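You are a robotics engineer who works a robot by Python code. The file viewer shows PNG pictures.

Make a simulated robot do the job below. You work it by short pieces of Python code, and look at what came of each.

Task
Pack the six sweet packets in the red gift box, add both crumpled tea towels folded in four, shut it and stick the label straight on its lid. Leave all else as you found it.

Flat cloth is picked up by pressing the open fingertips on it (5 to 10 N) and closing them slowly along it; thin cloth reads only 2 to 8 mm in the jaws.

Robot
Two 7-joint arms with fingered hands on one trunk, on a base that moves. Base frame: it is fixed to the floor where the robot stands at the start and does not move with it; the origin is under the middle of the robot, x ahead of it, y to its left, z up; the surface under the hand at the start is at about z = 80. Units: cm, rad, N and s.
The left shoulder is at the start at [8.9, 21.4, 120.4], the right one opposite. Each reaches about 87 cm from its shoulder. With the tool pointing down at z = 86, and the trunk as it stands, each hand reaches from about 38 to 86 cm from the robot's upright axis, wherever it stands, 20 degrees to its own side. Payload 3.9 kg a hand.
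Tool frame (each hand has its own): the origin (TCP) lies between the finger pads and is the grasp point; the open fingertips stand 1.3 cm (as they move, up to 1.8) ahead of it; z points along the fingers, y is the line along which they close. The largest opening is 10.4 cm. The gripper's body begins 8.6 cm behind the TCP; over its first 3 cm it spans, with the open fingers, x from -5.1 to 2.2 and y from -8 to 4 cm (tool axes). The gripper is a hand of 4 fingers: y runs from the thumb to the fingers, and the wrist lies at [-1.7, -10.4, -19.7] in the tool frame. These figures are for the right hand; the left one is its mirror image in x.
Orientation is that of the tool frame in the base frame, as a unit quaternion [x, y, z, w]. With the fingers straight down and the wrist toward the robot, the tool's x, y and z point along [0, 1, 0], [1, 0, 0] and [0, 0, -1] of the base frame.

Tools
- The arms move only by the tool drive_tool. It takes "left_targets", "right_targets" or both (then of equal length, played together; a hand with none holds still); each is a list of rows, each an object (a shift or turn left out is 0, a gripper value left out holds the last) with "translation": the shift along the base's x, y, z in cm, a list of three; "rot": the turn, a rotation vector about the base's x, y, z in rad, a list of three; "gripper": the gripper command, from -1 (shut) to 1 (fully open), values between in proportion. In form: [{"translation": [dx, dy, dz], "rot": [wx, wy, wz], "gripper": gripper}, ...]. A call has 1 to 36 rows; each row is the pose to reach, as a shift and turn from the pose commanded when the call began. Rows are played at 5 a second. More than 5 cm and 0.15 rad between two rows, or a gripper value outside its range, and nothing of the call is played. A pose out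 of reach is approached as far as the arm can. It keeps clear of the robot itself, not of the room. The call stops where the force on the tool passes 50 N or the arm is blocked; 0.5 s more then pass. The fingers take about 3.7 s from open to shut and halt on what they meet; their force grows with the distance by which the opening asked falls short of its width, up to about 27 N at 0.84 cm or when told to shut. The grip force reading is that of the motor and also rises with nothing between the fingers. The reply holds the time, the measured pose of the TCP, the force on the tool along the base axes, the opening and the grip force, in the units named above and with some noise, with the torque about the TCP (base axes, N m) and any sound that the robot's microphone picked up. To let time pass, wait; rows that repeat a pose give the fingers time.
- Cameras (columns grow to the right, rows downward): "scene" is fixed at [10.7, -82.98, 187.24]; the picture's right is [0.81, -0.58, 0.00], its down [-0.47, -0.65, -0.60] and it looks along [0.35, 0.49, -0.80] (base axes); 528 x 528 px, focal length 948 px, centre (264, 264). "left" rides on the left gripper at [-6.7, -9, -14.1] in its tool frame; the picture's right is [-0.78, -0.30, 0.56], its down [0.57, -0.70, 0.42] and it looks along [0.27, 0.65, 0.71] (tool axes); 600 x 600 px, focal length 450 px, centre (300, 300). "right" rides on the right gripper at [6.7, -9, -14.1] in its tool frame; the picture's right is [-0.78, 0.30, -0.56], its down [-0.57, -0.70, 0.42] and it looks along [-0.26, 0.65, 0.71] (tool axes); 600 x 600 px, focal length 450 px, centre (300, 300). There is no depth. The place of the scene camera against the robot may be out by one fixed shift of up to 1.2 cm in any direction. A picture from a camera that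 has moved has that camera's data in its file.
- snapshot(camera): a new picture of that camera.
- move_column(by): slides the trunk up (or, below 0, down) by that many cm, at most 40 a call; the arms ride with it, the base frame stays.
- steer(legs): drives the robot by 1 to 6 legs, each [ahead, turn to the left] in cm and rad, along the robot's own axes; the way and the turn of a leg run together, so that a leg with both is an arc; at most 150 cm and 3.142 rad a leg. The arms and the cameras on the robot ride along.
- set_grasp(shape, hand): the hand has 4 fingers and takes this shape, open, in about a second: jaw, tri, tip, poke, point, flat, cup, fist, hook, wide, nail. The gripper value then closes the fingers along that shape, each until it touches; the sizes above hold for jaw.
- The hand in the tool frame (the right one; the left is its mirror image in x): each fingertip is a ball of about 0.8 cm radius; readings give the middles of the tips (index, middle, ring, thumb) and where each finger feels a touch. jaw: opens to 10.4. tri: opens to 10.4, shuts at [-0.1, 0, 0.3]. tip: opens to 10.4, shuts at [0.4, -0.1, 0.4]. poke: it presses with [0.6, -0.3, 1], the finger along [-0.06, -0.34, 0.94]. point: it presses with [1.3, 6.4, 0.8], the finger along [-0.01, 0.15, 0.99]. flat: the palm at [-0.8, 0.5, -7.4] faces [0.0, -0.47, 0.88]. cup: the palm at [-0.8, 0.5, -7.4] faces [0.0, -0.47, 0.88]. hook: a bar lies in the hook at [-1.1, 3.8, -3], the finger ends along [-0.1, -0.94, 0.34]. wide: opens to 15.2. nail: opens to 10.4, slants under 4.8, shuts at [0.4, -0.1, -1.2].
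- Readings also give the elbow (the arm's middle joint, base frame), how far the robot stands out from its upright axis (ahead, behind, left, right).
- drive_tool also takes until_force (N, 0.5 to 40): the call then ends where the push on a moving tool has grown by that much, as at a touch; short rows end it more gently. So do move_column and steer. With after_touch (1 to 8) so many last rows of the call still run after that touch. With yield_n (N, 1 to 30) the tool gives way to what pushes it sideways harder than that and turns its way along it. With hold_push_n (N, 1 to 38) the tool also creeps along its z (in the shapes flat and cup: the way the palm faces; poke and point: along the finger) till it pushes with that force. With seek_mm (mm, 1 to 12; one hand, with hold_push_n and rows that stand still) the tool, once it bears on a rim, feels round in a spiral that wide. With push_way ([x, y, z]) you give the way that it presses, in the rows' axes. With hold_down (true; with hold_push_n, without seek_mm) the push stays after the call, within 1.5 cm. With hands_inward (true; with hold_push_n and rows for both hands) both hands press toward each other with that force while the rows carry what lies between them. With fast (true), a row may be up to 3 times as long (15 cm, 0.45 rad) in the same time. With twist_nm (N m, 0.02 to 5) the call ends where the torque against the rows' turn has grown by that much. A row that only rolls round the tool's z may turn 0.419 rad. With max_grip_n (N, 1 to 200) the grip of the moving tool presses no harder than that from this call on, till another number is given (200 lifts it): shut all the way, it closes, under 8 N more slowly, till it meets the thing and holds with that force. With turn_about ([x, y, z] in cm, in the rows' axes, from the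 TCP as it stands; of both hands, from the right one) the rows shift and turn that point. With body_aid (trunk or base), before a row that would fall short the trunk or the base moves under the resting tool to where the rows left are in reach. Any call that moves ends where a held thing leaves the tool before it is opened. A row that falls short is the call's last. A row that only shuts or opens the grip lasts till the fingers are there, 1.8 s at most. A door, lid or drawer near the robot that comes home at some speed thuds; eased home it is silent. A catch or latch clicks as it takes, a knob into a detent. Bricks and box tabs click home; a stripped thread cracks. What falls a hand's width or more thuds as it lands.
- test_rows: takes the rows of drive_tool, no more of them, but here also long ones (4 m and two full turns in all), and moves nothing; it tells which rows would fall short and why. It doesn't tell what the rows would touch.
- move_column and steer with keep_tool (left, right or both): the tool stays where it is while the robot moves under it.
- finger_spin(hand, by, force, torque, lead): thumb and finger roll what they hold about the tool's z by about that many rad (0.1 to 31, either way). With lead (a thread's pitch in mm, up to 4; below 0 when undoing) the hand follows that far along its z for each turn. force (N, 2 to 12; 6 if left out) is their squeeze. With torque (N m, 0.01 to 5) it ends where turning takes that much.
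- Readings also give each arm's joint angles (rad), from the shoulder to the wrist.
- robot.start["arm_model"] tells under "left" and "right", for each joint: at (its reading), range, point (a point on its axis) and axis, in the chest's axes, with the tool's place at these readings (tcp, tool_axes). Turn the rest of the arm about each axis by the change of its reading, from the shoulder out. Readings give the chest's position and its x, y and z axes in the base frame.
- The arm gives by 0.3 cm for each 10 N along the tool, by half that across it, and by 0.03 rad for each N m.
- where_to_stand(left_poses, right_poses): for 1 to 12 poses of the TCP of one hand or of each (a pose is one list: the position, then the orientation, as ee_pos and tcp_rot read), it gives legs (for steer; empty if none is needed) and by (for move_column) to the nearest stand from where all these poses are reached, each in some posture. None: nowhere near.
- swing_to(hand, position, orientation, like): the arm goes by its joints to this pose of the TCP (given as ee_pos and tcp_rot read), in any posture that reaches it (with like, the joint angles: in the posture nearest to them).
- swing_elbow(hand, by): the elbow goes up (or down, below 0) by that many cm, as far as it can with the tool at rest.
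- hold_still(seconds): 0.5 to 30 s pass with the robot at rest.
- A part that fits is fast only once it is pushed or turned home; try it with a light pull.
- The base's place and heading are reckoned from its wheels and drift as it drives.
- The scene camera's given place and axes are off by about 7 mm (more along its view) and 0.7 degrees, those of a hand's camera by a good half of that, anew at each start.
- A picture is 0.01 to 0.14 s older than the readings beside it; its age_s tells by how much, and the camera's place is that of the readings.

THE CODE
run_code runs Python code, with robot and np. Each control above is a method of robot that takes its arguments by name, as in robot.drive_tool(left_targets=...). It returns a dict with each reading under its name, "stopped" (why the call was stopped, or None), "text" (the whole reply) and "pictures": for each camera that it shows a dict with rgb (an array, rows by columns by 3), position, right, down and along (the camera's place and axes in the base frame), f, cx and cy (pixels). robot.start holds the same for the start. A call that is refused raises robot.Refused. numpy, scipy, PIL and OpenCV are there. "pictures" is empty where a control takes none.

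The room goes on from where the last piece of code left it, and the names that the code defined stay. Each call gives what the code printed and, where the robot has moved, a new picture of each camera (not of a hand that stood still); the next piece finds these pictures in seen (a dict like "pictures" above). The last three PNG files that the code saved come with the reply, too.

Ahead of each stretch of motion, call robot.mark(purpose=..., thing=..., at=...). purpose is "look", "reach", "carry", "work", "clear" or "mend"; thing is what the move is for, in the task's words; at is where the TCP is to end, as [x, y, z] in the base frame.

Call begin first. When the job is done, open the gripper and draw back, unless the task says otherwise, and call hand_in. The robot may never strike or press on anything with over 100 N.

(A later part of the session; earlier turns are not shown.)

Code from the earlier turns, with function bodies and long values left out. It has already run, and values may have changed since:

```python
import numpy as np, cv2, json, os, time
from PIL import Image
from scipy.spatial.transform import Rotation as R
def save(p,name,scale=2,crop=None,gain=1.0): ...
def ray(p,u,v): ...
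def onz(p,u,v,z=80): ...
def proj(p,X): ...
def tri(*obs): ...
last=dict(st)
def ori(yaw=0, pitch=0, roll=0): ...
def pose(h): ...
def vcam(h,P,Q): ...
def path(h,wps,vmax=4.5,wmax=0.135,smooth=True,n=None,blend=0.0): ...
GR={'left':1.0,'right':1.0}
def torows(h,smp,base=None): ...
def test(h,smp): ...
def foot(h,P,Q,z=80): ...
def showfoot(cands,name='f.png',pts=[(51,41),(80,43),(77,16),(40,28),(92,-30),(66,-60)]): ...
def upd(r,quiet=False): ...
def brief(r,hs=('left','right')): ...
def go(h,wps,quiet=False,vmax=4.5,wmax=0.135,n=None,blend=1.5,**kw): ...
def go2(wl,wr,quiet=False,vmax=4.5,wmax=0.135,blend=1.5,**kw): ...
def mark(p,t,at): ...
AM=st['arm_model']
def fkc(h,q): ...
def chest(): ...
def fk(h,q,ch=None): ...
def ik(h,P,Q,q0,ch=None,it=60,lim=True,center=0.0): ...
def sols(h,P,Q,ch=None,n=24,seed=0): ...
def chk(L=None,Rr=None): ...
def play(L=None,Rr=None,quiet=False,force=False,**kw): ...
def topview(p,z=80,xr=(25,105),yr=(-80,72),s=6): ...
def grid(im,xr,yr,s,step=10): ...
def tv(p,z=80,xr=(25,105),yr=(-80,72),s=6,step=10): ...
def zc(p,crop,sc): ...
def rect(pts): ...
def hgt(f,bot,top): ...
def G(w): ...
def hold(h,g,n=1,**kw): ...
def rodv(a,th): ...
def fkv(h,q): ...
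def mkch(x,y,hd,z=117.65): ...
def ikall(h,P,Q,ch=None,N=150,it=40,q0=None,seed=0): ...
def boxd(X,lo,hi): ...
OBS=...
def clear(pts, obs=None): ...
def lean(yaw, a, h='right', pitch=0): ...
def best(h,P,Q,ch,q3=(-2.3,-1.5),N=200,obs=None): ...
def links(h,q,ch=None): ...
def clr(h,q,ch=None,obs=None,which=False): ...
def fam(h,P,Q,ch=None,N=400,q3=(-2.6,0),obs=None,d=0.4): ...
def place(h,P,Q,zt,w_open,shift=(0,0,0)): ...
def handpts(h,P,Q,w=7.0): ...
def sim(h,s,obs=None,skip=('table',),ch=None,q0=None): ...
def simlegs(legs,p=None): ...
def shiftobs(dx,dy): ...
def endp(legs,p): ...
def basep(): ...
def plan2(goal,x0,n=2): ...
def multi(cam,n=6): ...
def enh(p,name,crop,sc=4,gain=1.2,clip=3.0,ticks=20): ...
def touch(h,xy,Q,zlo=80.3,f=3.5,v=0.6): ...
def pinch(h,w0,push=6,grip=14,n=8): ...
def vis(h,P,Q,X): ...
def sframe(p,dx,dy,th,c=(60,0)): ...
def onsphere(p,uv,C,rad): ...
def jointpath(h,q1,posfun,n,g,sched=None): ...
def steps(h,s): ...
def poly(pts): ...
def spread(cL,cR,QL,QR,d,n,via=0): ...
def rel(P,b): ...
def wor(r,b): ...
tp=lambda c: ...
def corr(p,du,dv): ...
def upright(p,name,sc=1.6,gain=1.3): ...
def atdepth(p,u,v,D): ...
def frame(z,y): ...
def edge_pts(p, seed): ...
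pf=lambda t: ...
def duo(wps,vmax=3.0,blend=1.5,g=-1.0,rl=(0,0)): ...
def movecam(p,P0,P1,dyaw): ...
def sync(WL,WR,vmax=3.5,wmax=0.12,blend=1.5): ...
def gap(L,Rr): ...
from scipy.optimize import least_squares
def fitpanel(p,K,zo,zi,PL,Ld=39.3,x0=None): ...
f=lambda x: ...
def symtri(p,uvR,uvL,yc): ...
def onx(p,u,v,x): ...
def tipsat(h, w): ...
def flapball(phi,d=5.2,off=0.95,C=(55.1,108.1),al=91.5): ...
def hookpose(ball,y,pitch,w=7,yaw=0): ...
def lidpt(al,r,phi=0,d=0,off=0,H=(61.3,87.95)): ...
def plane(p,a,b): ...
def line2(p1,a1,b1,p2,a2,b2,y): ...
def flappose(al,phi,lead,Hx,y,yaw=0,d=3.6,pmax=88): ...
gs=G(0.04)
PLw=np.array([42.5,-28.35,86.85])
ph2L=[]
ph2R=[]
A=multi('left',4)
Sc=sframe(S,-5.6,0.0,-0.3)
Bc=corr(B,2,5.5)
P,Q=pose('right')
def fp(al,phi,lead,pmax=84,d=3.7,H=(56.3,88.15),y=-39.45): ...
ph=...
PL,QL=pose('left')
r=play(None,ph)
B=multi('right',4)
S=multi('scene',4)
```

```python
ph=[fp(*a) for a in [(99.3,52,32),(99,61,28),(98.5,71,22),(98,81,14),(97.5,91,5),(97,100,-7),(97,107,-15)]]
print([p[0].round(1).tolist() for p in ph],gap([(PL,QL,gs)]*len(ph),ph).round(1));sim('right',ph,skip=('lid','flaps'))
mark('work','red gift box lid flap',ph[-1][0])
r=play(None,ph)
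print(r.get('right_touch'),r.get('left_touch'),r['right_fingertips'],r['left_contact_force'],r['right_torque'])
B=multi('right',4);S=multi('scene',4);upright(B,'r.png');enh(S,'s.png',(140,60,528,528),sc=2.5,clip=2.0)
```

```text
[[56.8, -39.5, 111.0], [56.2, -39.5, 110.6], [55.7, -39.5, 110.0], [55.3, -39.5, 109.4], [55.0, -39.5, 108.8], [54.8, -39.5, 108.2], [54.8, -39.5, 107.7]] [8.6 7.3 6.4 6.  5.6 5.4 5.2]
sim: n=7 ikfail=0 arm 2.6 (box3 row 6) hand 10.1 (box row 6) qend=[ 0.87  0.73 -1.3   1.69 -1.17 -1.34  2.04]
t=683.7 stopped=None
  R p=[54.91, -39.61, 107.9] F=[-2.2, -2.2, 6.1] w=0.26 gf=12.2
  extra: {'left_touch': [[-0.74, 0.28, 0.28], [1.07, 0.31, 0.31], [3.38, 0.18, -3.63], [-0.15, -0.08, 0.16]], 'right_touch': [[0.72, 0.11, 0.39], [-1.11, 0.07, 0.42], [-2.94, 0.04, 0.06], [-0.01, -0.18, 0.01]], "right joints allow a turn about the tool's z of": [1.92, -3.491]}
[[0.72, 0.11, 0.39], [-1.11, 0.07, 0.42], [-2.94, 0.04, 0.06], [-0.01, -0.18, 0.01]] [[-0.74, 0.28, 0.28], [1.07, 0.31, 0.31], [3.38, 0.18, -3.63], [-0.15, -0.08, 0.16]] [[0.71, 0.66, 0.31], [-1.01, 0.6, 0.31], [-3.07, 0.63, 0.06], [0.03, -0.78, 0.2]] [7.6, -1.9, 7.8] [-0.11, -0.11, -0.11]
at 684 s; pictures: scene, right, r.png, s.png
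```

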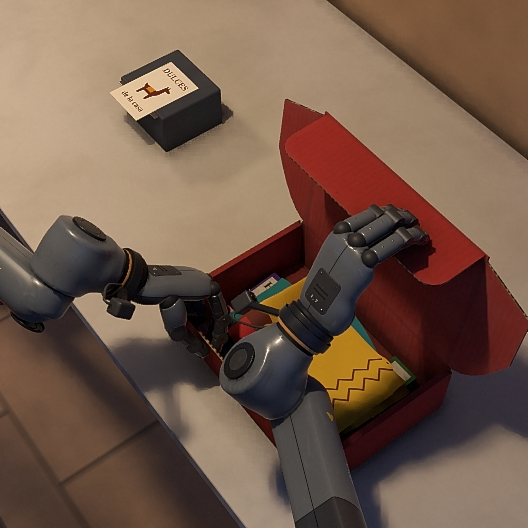

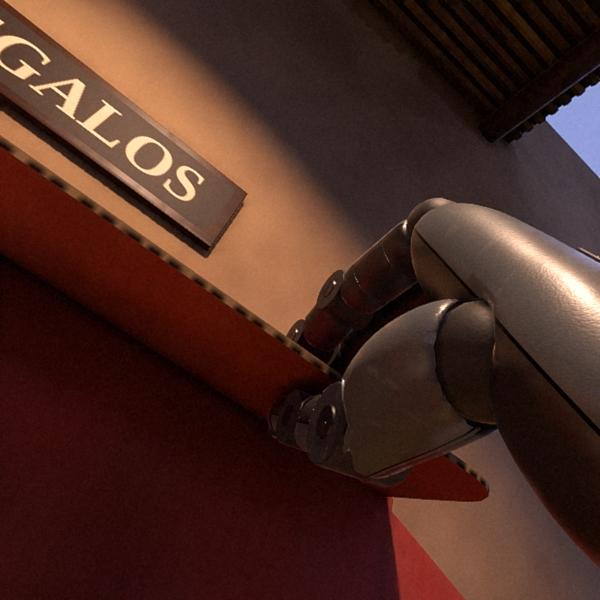

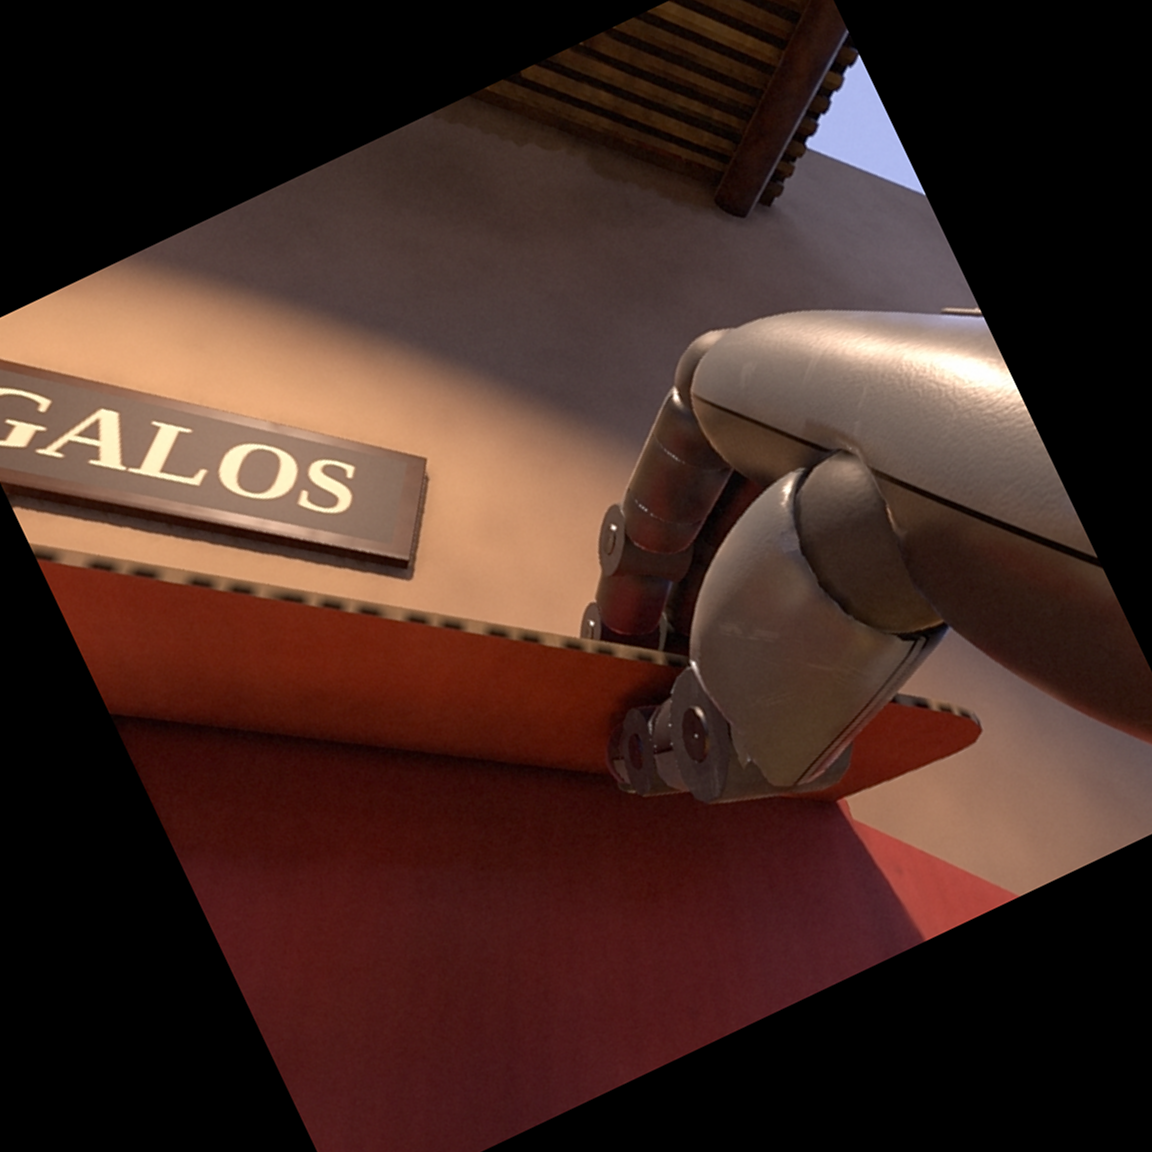

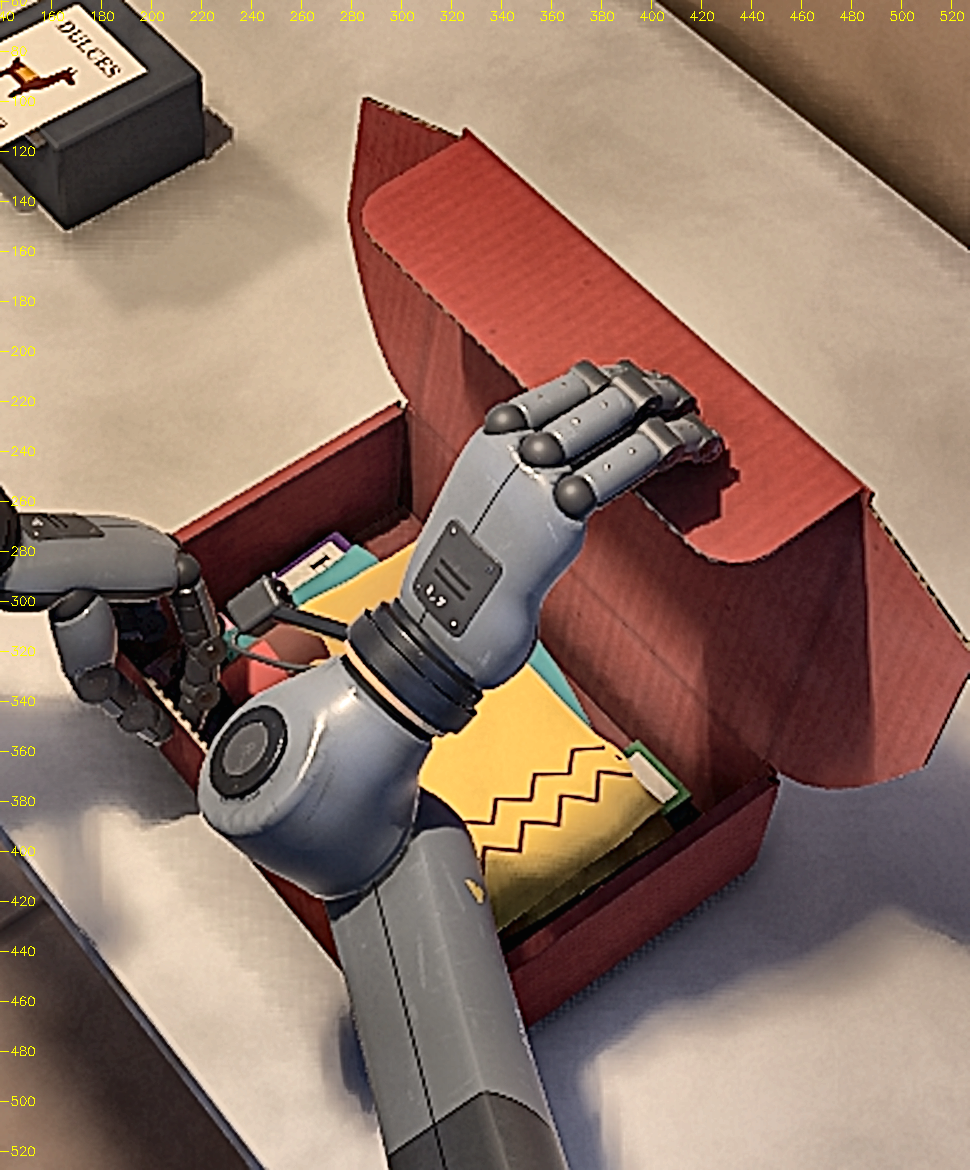

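```python
Sc=sframe(S,-5.6,0.0,-0.3)
def bx(b,P): # box frame (origin hinge centre, x toward back, z up from the hinge) -> world
    return np.array([b[0],b[1],b[3] if len(b)>3 else 88.15])+R.from_euler('z',b[2],degrees=True).apply(P)
def lidl(al,r,y,phi=0,d=0,off=0):
    return lidpt(al,r,phi,d,off,(0,0))+[0,y,0]
def wingl(al,r,side,u,ph,off=0):
    th=np.radians(180-al);e=np.array([np.cos(th),0,np.sin(th)]);nin=np.array([-np.sin(th),0,np.cos(th)]);yv=np.array([0,side,0.]);ph=np.radians(ph)
    return e*r+yv*13.4+u*(yv*np.cos(ph)+nin*np.sin(ph))+off*(yv*np.sin(ph)-nin*np.cos(ph))
def seg(p,A,Bb,uv):
    a,b=proj(p,np.array([A,Bb]));d=(b-a)/np.linalg.norm(b-a);e=np.array(uv)-a;return e[0]*d[1]-e[1]*d[0]
def f(x):
    b=x[:3];al,phi=x[3:5];e=[]
    for P,uv in [((0.15,14.75,-0.25),(300,221)),((0.15,-14.75,-0.25),(451,371)),((0.15,-14.75,-8.15),(441,406)),(lidl(al,20.3,13.4,off=0.15),(326,111)),(lidl(al,20.3,-13.4,off=0.15),(488,256)),(wingl(al,17,1,7.4,0),(286,99))]:
        e+=list(proj(Sc,bx(b,P))-uv)
    for uv in [(300,164),(350,214),(410,278)]: e.append(seg(Sc,bx(b,lidl(al,20.3,10,phi,7.4)),bx(b,lidl(al,20.3,-10,phi,7.4)),uv))
    e.append(seg(Sc,bx(b,lidl(al,20.3,-13,phi,0)),bx(b,lidl(al,20.3,-13,phi,5)),(450,279)))
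    e.append(seg(Sc,bx(b,lidl(al,20.3,13,phi,0)),bx(b,lidl(al,20.3,13,phi,5)),(295,134)))
    return e
s=least_squares(f,[56.7,-34,0.5,97,100]);print(s.x,s.fun.round(1))
```

```text
[ 56.67 -34.13   0.47  95.62 103.24] [ 1.2  0.2 -0.1  2.5  0.1 -0.9  0.9 -0.2 -1.3 -0.3 -0.5 -1.1  2.   1.1 -2.9  0.7 -0.6]
at 684 s; pictures: none, as the robot has not moved
```

```python
c=corr(vcam('right',(44.71,-39.94,96.0),ori(90,-10,0)),2,5.5)
print('before: wall',onz(c,237,87,87.9).round(2),onz(c,113,222,87.9).round(2),onz(c,2,352,87.9).round(2))
print(' orange',onz(c,101,300,82.8).round(2),onz(c,45,365,82.8).round(2),'C',onz(c,103,343,82.8).round(2),'blue',onz(c,167,254,82.8).round(2),onz(c,122,310,82.8).round(2),'pink',onz(c,228,180,82.8).round(2))
print('scene before: C',onz(Sc,267,416,82.8).round(2),'blue',onz(Sc,233,373,82.8).round(2),'pinkback',onz(Sc,231,307,82.8).round(2),'purple',onz(Sc,278,278,82.8).round(2),'green',onz(Sc,409,388,82.8).round(2),'wall',onz(Sc,165,304,87.9).round(2),onz(Sc,304,476,87.9).round(2))
print('scene now: C',onz(Sc,277,411,82.8).round(2),'blue',onz(Sc,239,371,82.8).round(2),'purple',onz(Sc,274,273,82.8).round(2),'green',onz(Sc,416,380,82.8).round(2),'wall',onz(Sc,316,463,87.9).round(2),onz(Sc,188,322,87.9).round(2),'BL',onz(Sc,300,221,87.9).round(2))
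```

```text
before: wall [ 34.06 -20.24  87.9 ] [ 33.95 -34.54  87.9 ] [ 34.15 -43.01  87.9 ]
 orange [ 35.56 -36.83  82.8 ] [ 35.44 -41.72  82.8 ] C [ 37.2 -39.   82.8] blue [ 36.99 -31.59  82.8 ] [ 36.9  -36.64  82.8 ] pink [ 37.24 -23.18  82.8 ]
scene before: C [ 37.21 -38.35  82.8 ] blue [ 37.29 -30.9   82.8 ] pinkback [ 42.84 -22.43  82.8 ] purple [ 50.75 -22.25  82.8 ] green [ 53.94 -45.61  82.8 ] wall [ 34.45 -20.08  87.9 ] [ 34.57 -49.03  87.9 ]
scene now: C [ 38.61 -38.52  82.8 ] blue [ 38.07 -31.1   82.8 ] purple [ 50.81 -21.25  82.8 ] green [ 55.42 -45.26  82.8 ] wall [ 36.62 -48.57  87.9 ] [ 35.32 -24.08  87.9 ] BL [ 56.59 -19.25  87.9 ]
at 684 s; pictures: none, as the robot has not moved
```

```python
PL,QL=pose('left')
Rr=[fp(94,99,-5),fp(91,92,-5),fp(89,87,-4)]
p,Q,_=Rr[-1]
Rr+=[(p,Q,G(1.6)),(p,Q,G(3.2)),(p+[-0.6,0,0.1],Q,G(4)),(p+[-2.6,-0.8,0.3],Q,G(4)),(p+[-5,-2.5,0.5],ori(3,79,3),G(4))]
L=[(PL+[0.2,0,0.1],QL,gs),(PL+[0.4,0,0.15],QL,G(1.2)),(PL+[0.4,0,0.4],QL,G(2.2)),(PL+[0.4,0.1,1.6],QL,G(2.5)),(PL+[0.4,1,3.6],QL,G(2.5)),(PL+[0.8,3.5,5.6],ori(0,0,-29),G(3)),(PL+[1.8,7,7.4],ori(0,0,-33),G(4)),(PL+[3,10,8.5],ori(0,0,-37),G(5))]
print(gap(L,Rr).round(1),chk(L,Rr)[0]);sim('right',Rr,skip=('lid','flaps'))
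mark('clear','red gift box lid flap',Rr[-1][0])
r=play(L,Rr)
S=multi('scene',6);enh(S,'s.png',(140,60,528,528),sc=2.5,clip=2.0)
```

```text
[ 5.2  5.3  5.3  5.   5.   7.7 11.  17.3] True
sim: n=8 ikfail=0 arm 3.0 (box3 row 0) hand 10.5 (box row 0) qend=[ 0.75  0.98 -1.28  2.08 -1.14 -1.31  1.97]
t=686.9 stopped=None
  L p=[38.67, -18.59, 94.87] F=[0.9, -0.8, -0.3] w=4.83 gf=0.0
  R p=[46.81, -41.77, 108.77] F=[-1.2, 0.9, 0.2] w=4.16 gf=0.0
  extra: {'right_touch': [[1.07, 2.12, 0.21], None, None, None], "left joints allow a turn about the tool's z of": [3.84, -1.92], "right joints allow a turn about the tool's z of": [2.269, -4.014]}
at 687 s; pictures: scene, right, left, s.png
```

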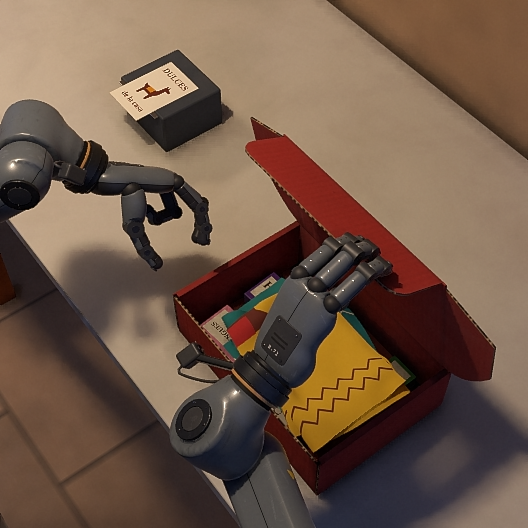

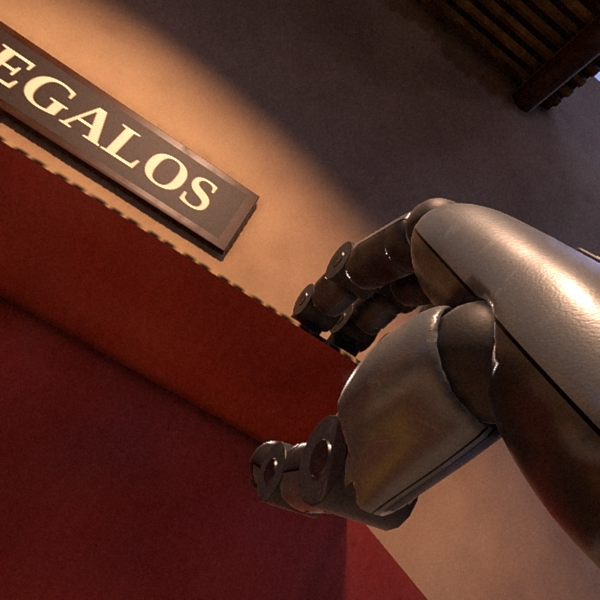

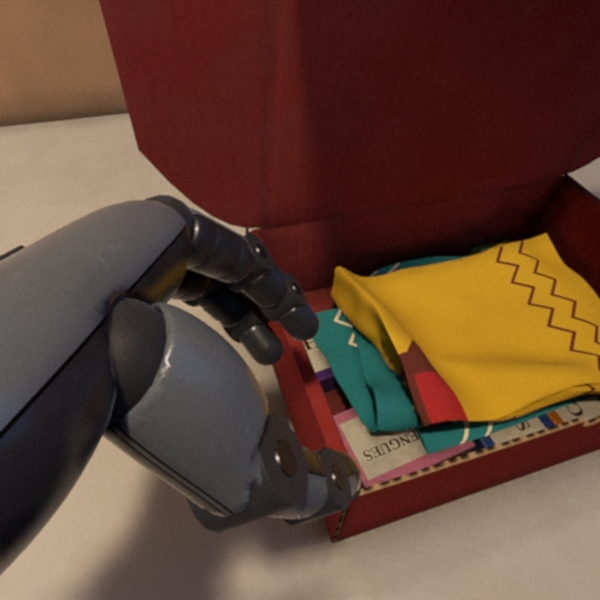

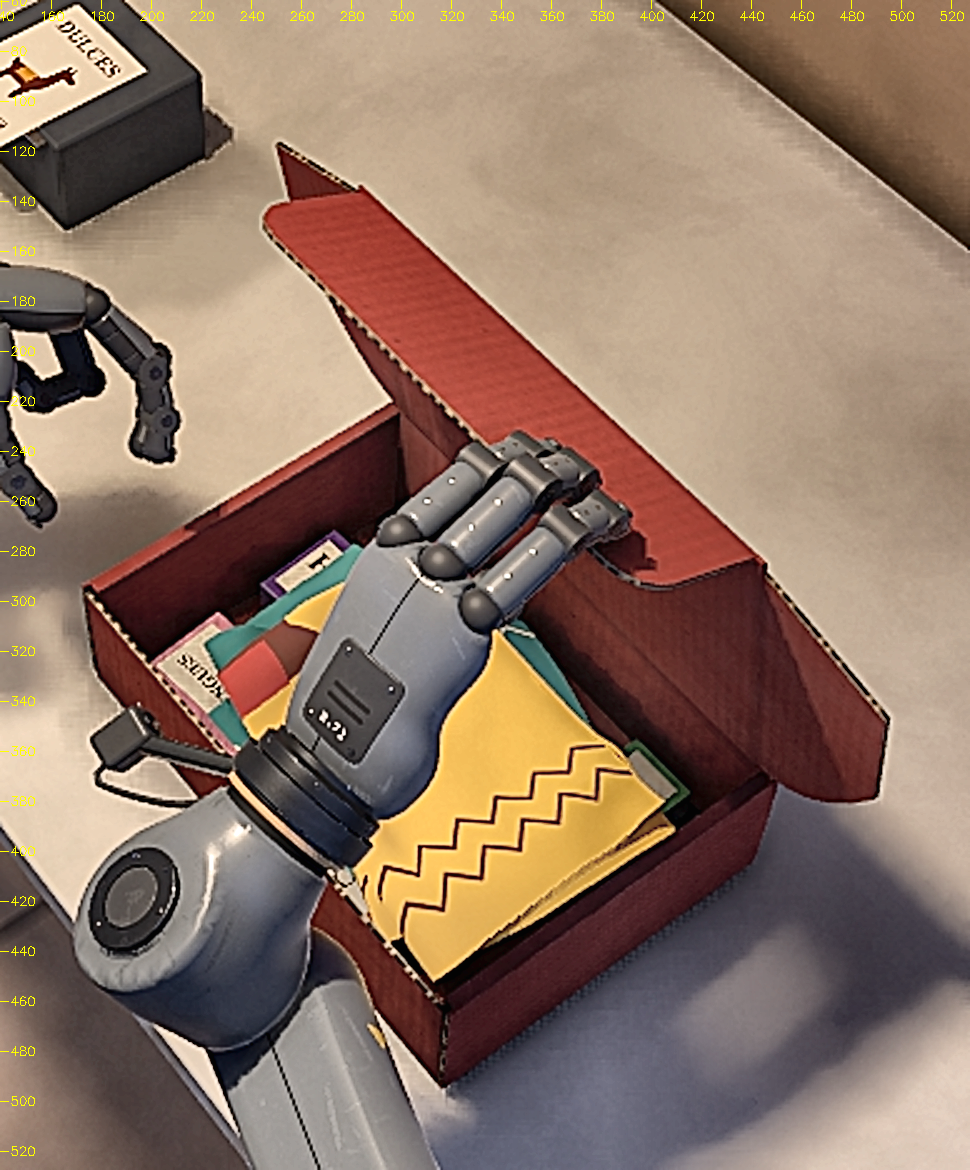

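```python
def fitbox(S,pts=(),edges=(),x0=(56.5,-34,0.5,80,60,0,0),fix=None,show=True):
    Sc=sframe(S,-5.6,0.0,-0.3)
    def P(x,k):
        al,phi,wl,wr=x[3:7]
        return {'BL':(0.15,14.75,-0.25),'BR':(0.15,-14.75,-0.25),'BRb':(0.15,-14.75,-8.15),'FL':(-20.25,14.75,-0.25),'FR':(-20.25,-14.45,-0.25),'FRb':(-20.25,-14.75,-8.15),'FLb':(-20.25,14.75,-8.15),
         'CL':lidl(al,20.3,13.4,off=0.15),'CR':lidl(al,20.3,-13.4,off=0.15),'WL':wingl(al,17,1,7.4,wl),'WR':wingl(al,17,-1,7.4,wr),'WLb':wingl(al,8.9,1,7.4,wl),'WRb':wingl(al,8.9,-1,7.4,wr)}[k]
    def f(x):
        b=x[:3];al,phi=x[3:5];e=[]
        for k,uv in pts.items(): e+=list(proj(Sc,bx(b,P(x,k)))-uv)
        for uv in edges: e.append(seg(Sc,bx(b,lidl(al,20.3,10,phi,7.4)),bx(b,lidl(al,20.3,-10,phi,7.4)),uv))
        return e+list(0.003*(np.array(x)-x0))
    s=least_squares(f,x0)
    if show: print('Hx,Hy,yaw,alpha,phi,wl,wr',s.x.round(1),'res',s.fun[:-7].round(1))
    return s.x
x=fitbox(S,dict(BL=(296,222),BR=(450,372),FL=(173,294),FR=(316,462),FRb=(317,494),CL=(283,134),CR=(446,285),WL=(251,117),WR=(495,347),WRb=(491,378)),[(260,165),(330,236),(383,285)])
P,Q=pose('right')
s=path('right',[(P+[-0.8,-0.3,1.6],ori(4,76,4),G(5.5)),(P+[-4,-2.5,2.8],ori(10,66,10),G(6)),(P+[-6,-8,2],ori(22,45,22),G(6)),((44,-55,107),ori(40,5,42),G(6))],3,0.125,blend=1.2)
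print(len(s),chk(None,s)[0]);sim('right',s,skip=('lid','flaps'))
X=[(37,-38,83),(37,-26,83),(37,-46,85),(50,-48,85)];print(vis('right',s[-1][0],s[-1][1],X))
```

```text
Hx,Hy,yaw,alpha,phi,wl,wr [ 56.6 -34.    1.2  78.7  54.4  -0.7  -1. ] res [ 2.7 -0.6  0.4  0.1  0.5  1.7  1.5  2.7 -0.9  1.   1.1  0.2 -2.1 -1.6 -0.4 -0.6 -1.1 -1.2 -0.8 -1.1  0.5 -1.3  0.8]
16 True
sim: n=16 ikfail=3 arm 9.0 (box3 row 0) hand 15.1 (box row 0) qend=[ 0.91  1.43 -0.98  1.55 -0.56  1.1   2.65]
(array([ True,  True,  True, False]), array([[161.58, 465.04],
       [126.6 , 382.92],
       [187.48, 529.27],
       [336.15, 461.74]]))
at 687 s; pictures: scene
```

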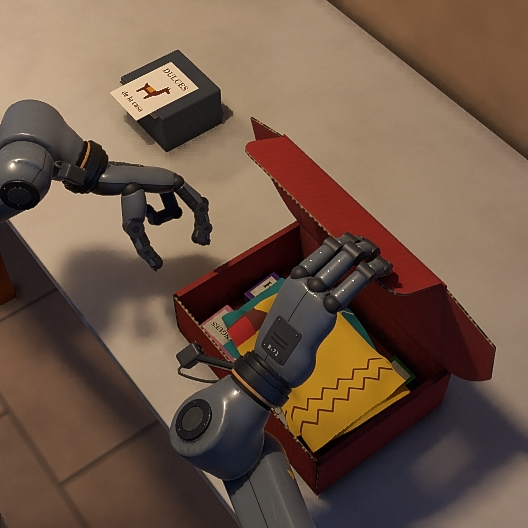

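```python
s=path('right',[(P+[-1.8,-0.6,1.2],ori(4,77,4),G(5.5)),(P+[-2.2,-5,1.5],ori(12,62,8),G(6)),((46,-53,109.5),ori(26,32,20),G(6)),((45,-56,107),ori(42,4,38),G(6))],3,0.125,blend=1.0)
print(len(s),chk(None,s)[0]);sim('right',s,skip=('lid','flaps'))
mark('reach','red gift box lid wing',s[-1][0])
r=play(None,s);print(last['right_joint angles'])
r=robot.set_grasp(shape='jaw',hand='left');upd(r,True);GR['left']=1.0
S=multi('scene',8);enh(S,'s.png',(140,60,528,528),sc=2.5,clip=2.0)
B=multi('right',8);enh(B,'b.png',(40,260,340,600),sc=3.3,clip=2.5,gain=1.5)
```

```text
16 True
sim: n=16 ikfail=0 arm 8.5 (box3 row 0) hand 14.5 (box row 0) qend=[ 0.74  1.23 -0.59  1.44 -0.89  1.29  2.77]
t=690.8 stopped=None
  R p=[45.01, -55.99, 106.99] F=[-1.0, 0.5, 0.0] w=5.98 gf=0.0
  extra: {"right joints allow a turn about the tool's z of": [0.175, -1.222]}
[0.771, 1.264, -0.654, 1.445, -0.852, 1.264, 2.752]
at 692 s; pictures: scene, right, left, s.png, b.png
```

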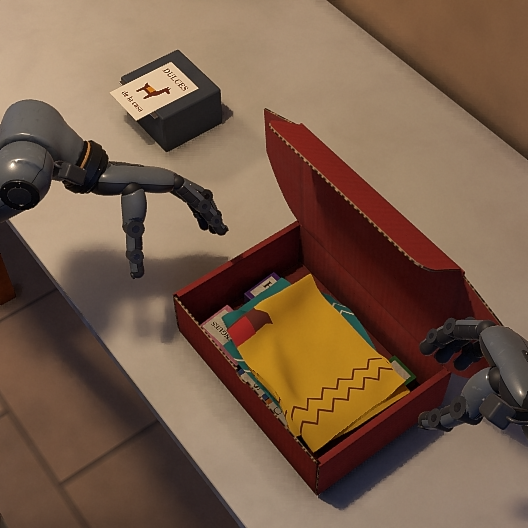

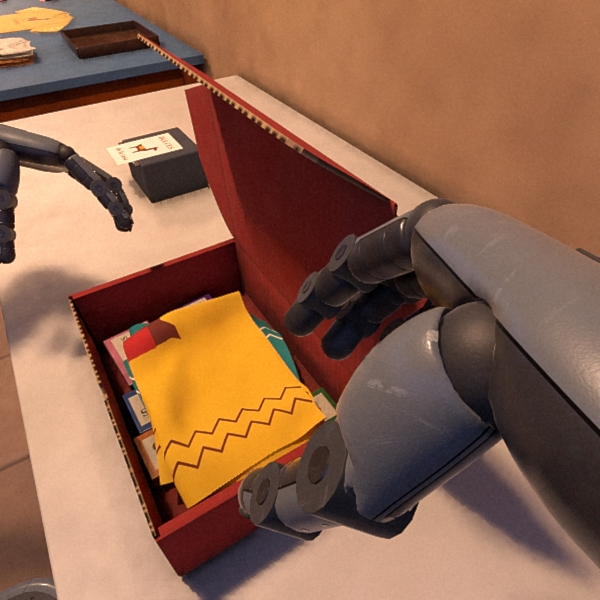

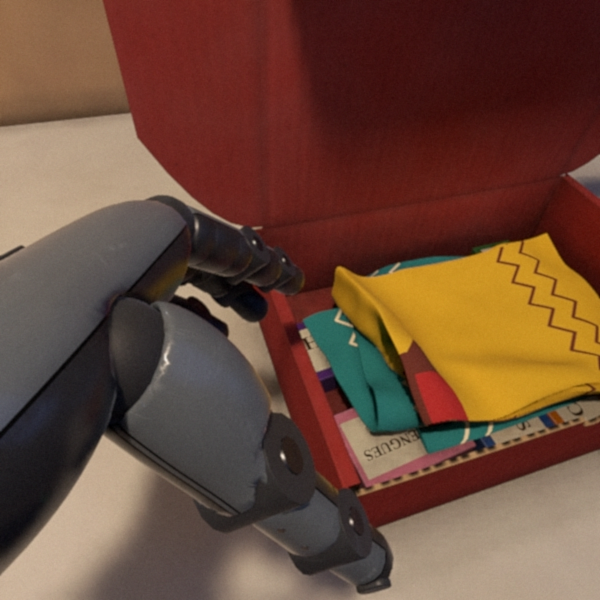

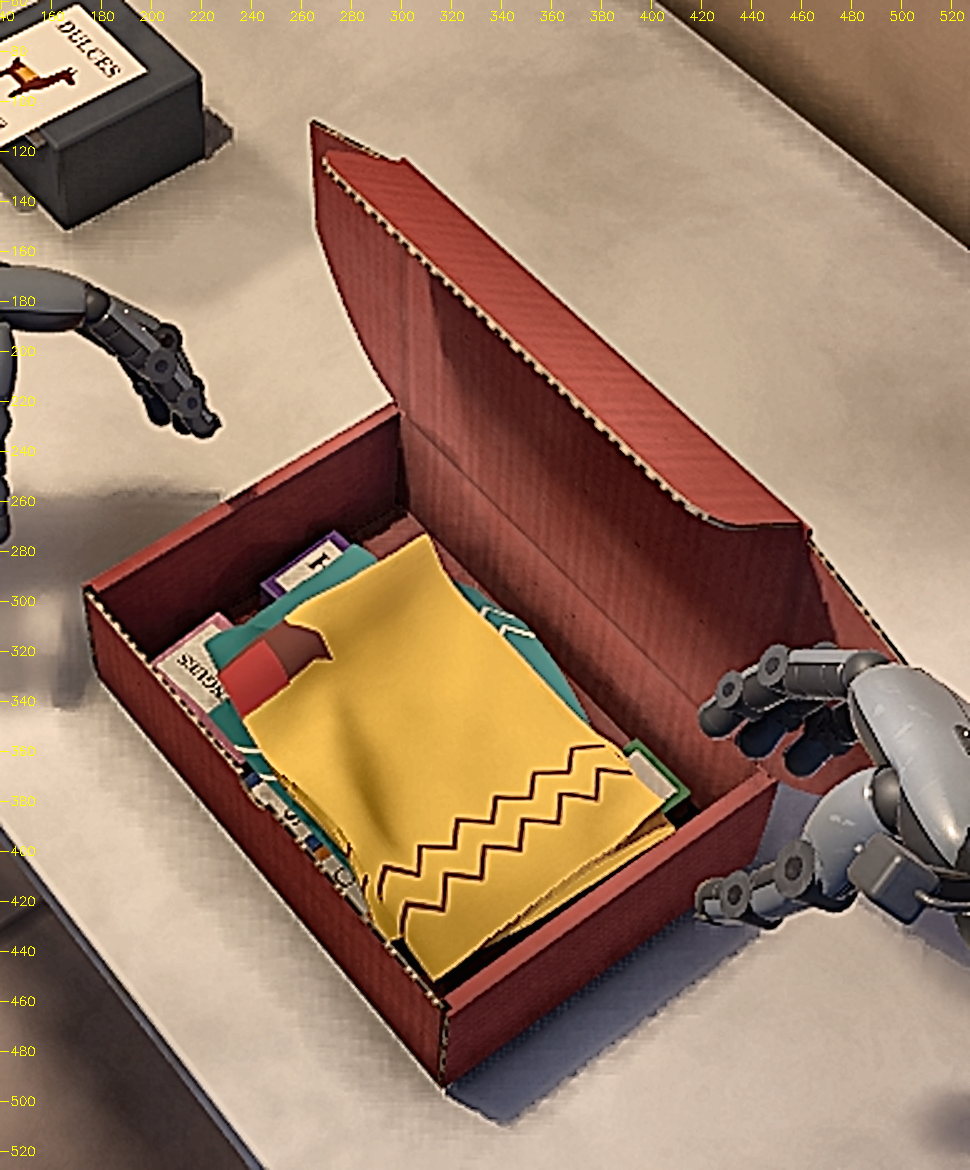

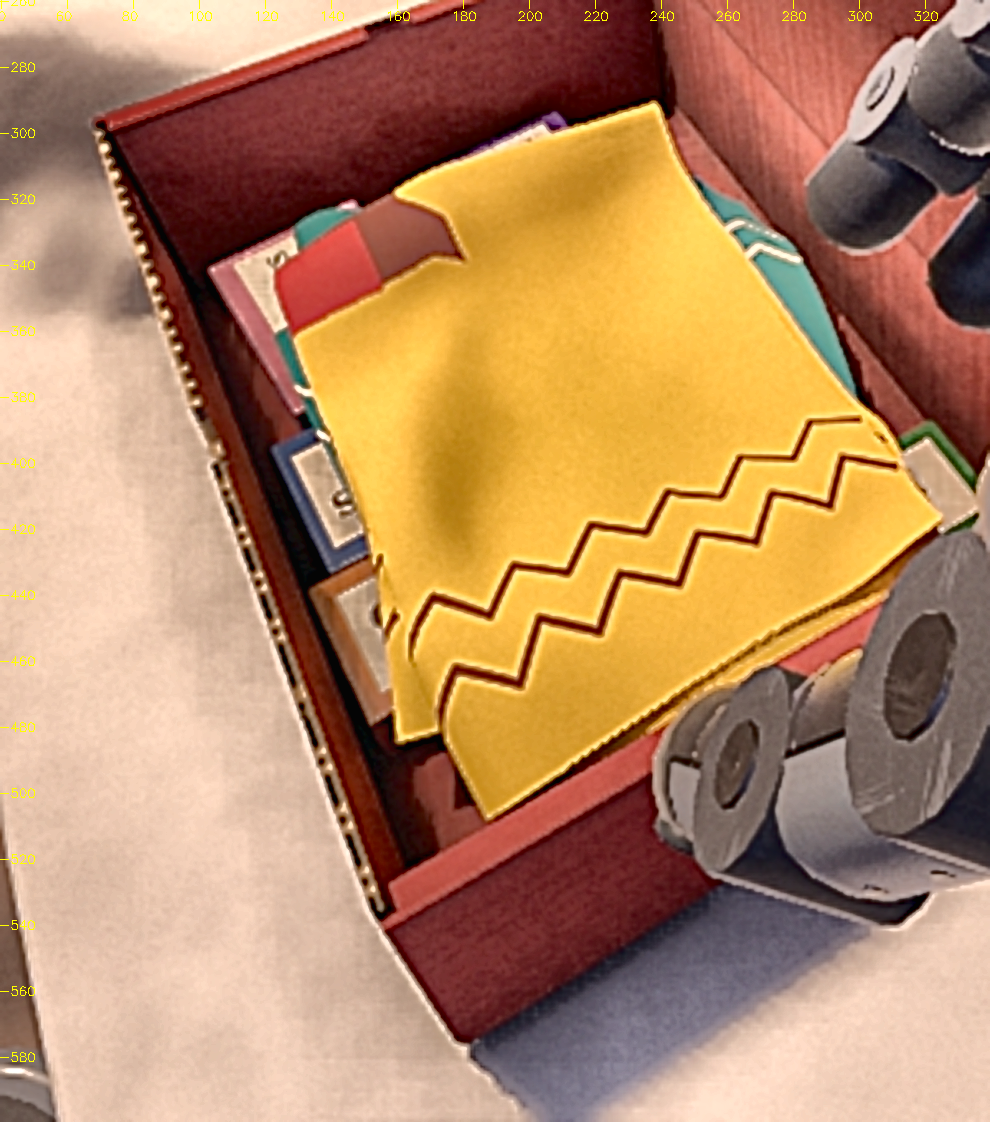

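```python
import inspect
print(OBS)
S=multi('scene',8)
enh(S,'a.png',(0,0,528,528),2,1.2,2.0,40)
print(pose('left')[0],pose('right')[0],chest())
```

```text
{'lid': ([57, -50.2, 80], [63, -20.5, 105]), 'flaps': ([57, -57, 88], [63, -14, 105]), 'wall': ((95.5, -200, 0), (120, 200, 300)), 'table': ((24, -74, 70), (98, 67, 80)), 'box': ([34.5, -49.8, 80], [55, -20, 87.9]), 'holder': ([50.5, 9.0, 80], [63.5, 22.2, 86.8]), 'label': ([48.3, 11.3, 86.3], [52, 19.9, 86.9])}
[ 38.66 -18.54  94.87] [ 45.01 -55.98 106.99] (array([ -8.34, -35.2 , 117.78]), array([[ 1.  ,  0.03,  0.  ],
       [-0.03,  1.  ,  0.  ],
       [-0.  ,  0.  ,  1.  ]]))
at 692 s; pictures: a.png
```

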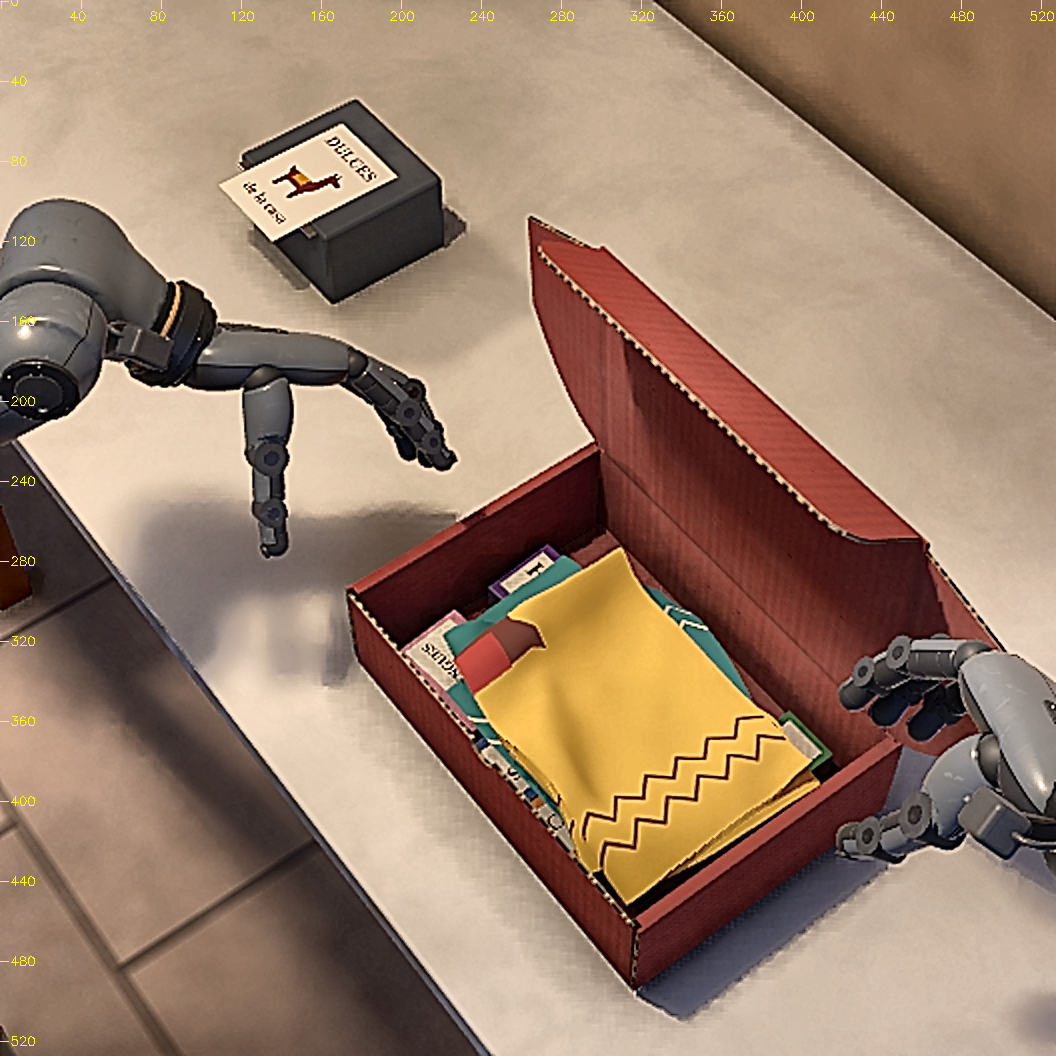

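```python
enh(S,'a.png',(240,90,400,250),6,1.3,2.0,20)
enh(S,'b.png',(380,220,528,400),6,1.3,2.0,20)
enh(S,'c.png',(160,260,340,510),4,1.3,2.0,20)
```

```text
at 692 s; pictures: a.png, b.png, c.png
```

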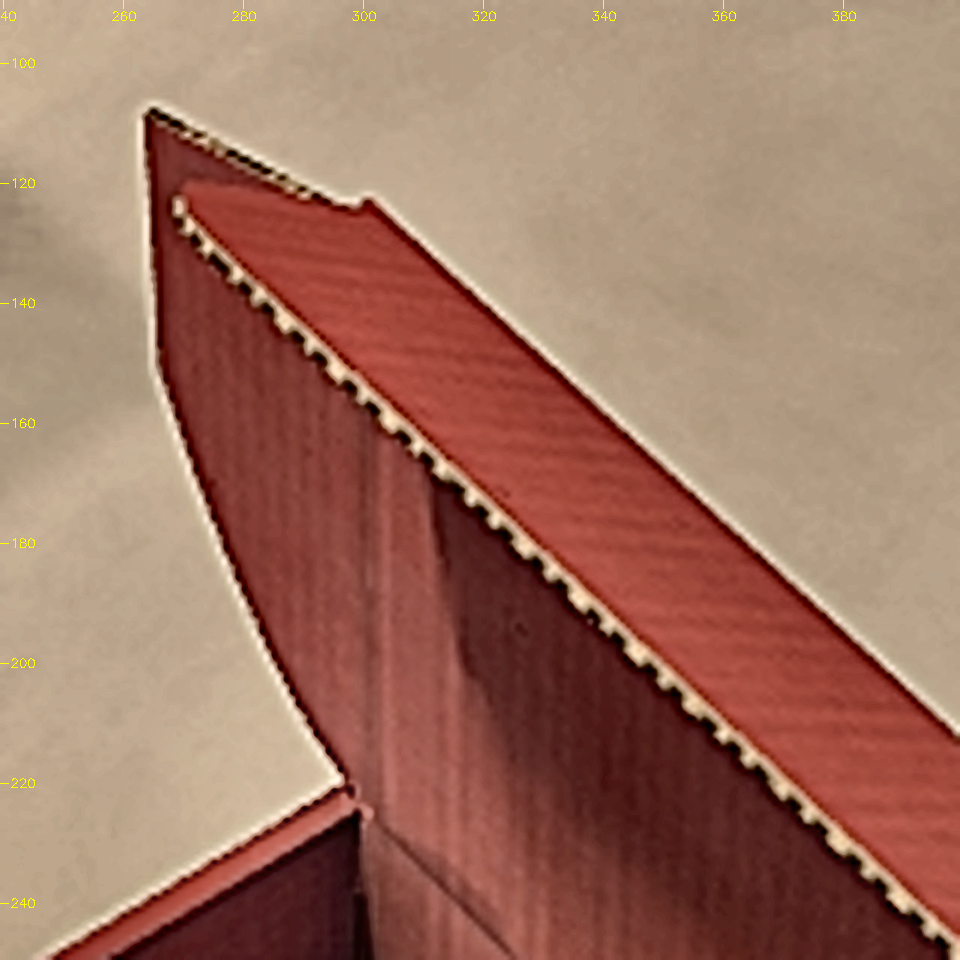

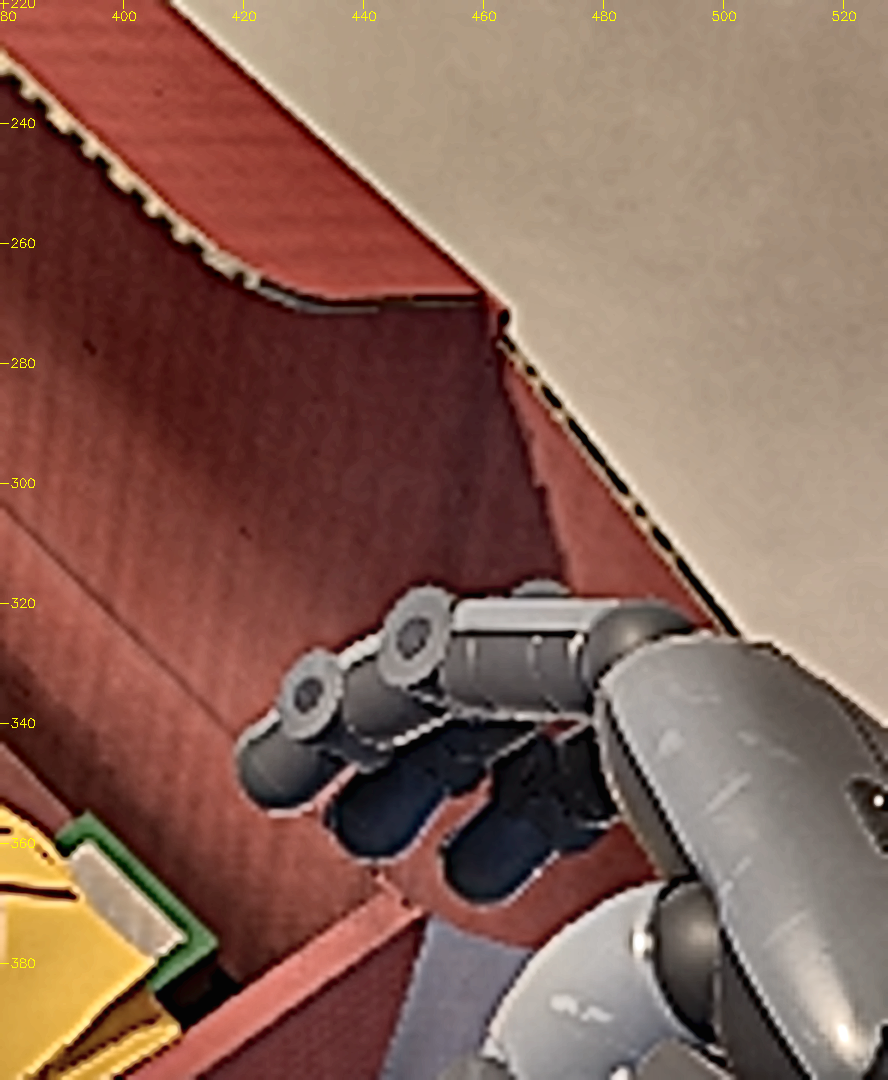

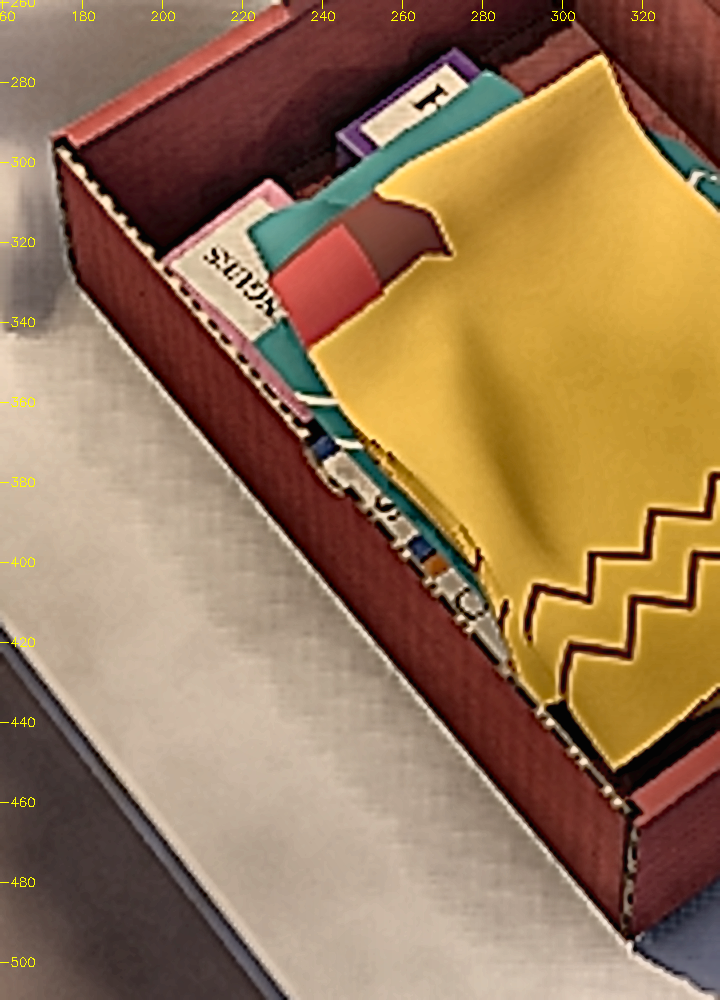

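```python
fx=fitbox(S,dict(BL=(296,221),BR=(450,372),FL=(173,293.5),FR=(316,462),FRb=(317,494),CL=(300,123),CR=(464,271),WL=(264.5,108)),[(290,145),(340,194),(400,249)],(56.6,-34,1,85,50,0,0))
Lc=multi('left',5);Rc=multi('right',5)
enh(Lc,'a.png',(0,0,600,600),1.6,1.3,2.0,50) if False else None
Image.fromarray(np.hstack([np.clip(Lc['rgb'],0,255).astype(np.uint8),np.clip(Rc['rgb'],0,255).astype(np.uint8)])).save('a.png')
print(last['left_joint angles'],last['right_joint angles'])
print(AM['left']['range'],AM['right']['range'])
```

```text
Hx,Hy,yaw,alpha,phi,wl,wr [ 56.6 -33.9   1.2  85.8  48.8  -0.7   0. ] res [ 2.5 -0.1  0.1 -0.5  0.3  1.7  1.1  2.  -1.3  0.4  0.8 -0.5 -2.4 -1.9 -0.5 -0.9  0.7 -0.8  0.2]
[-0.152, 0.583, -0.012, 2.461, 0.826, -1.281, 0.78] [0.771, 1.265, -0.654, 1.449, -0.852, 1.262, 2.752]
[[-1.15192, 2.96706], [-0.40143, 2.56563], [-2.56563, 2.56563], [0.03491, 2.51327], [-2.86234, 2.86234], [-2.00713, 2.00713], [-3.00197, 3.00197]] [[-1.15192, 2.96706], [-0.40143, 2.56563], [-2.56563, 2.56563], [0.03491, 2.51327], [-2.86234, 2.86234], [-2.00713, 2.00713], [-3.00197, 3.00197]]
at 692 s; pictures: a.png
```

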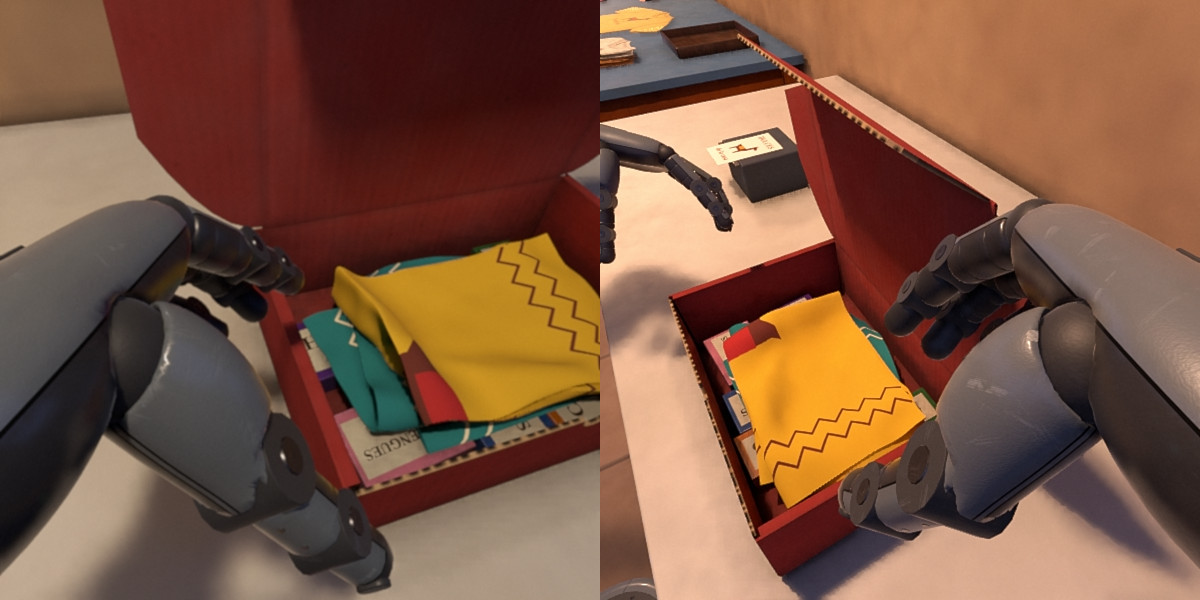

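```python
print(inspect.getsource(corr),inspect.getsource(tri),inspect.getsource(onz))
enh(Rc,'a.png',(50,270,350,600),3,1.4,2.0,20)
enh(Lc,'b.png',(250,200,600,540),3,1.4,2.0,20)
```

```text
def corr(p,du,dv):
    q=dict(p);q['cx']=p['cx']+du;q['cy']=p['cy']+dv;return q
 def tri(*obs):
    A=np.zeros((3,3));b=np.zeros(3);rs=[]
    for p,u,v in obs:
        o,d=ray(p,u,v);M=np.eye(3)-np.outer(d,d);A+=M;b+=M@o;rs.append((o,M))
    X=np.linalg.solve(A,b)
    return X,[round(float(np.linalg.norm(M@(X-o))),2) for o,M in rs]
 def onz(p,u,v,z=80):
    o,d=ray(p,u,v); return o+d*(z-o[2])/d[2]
at 692 s; pictures: a.png, b.png
```

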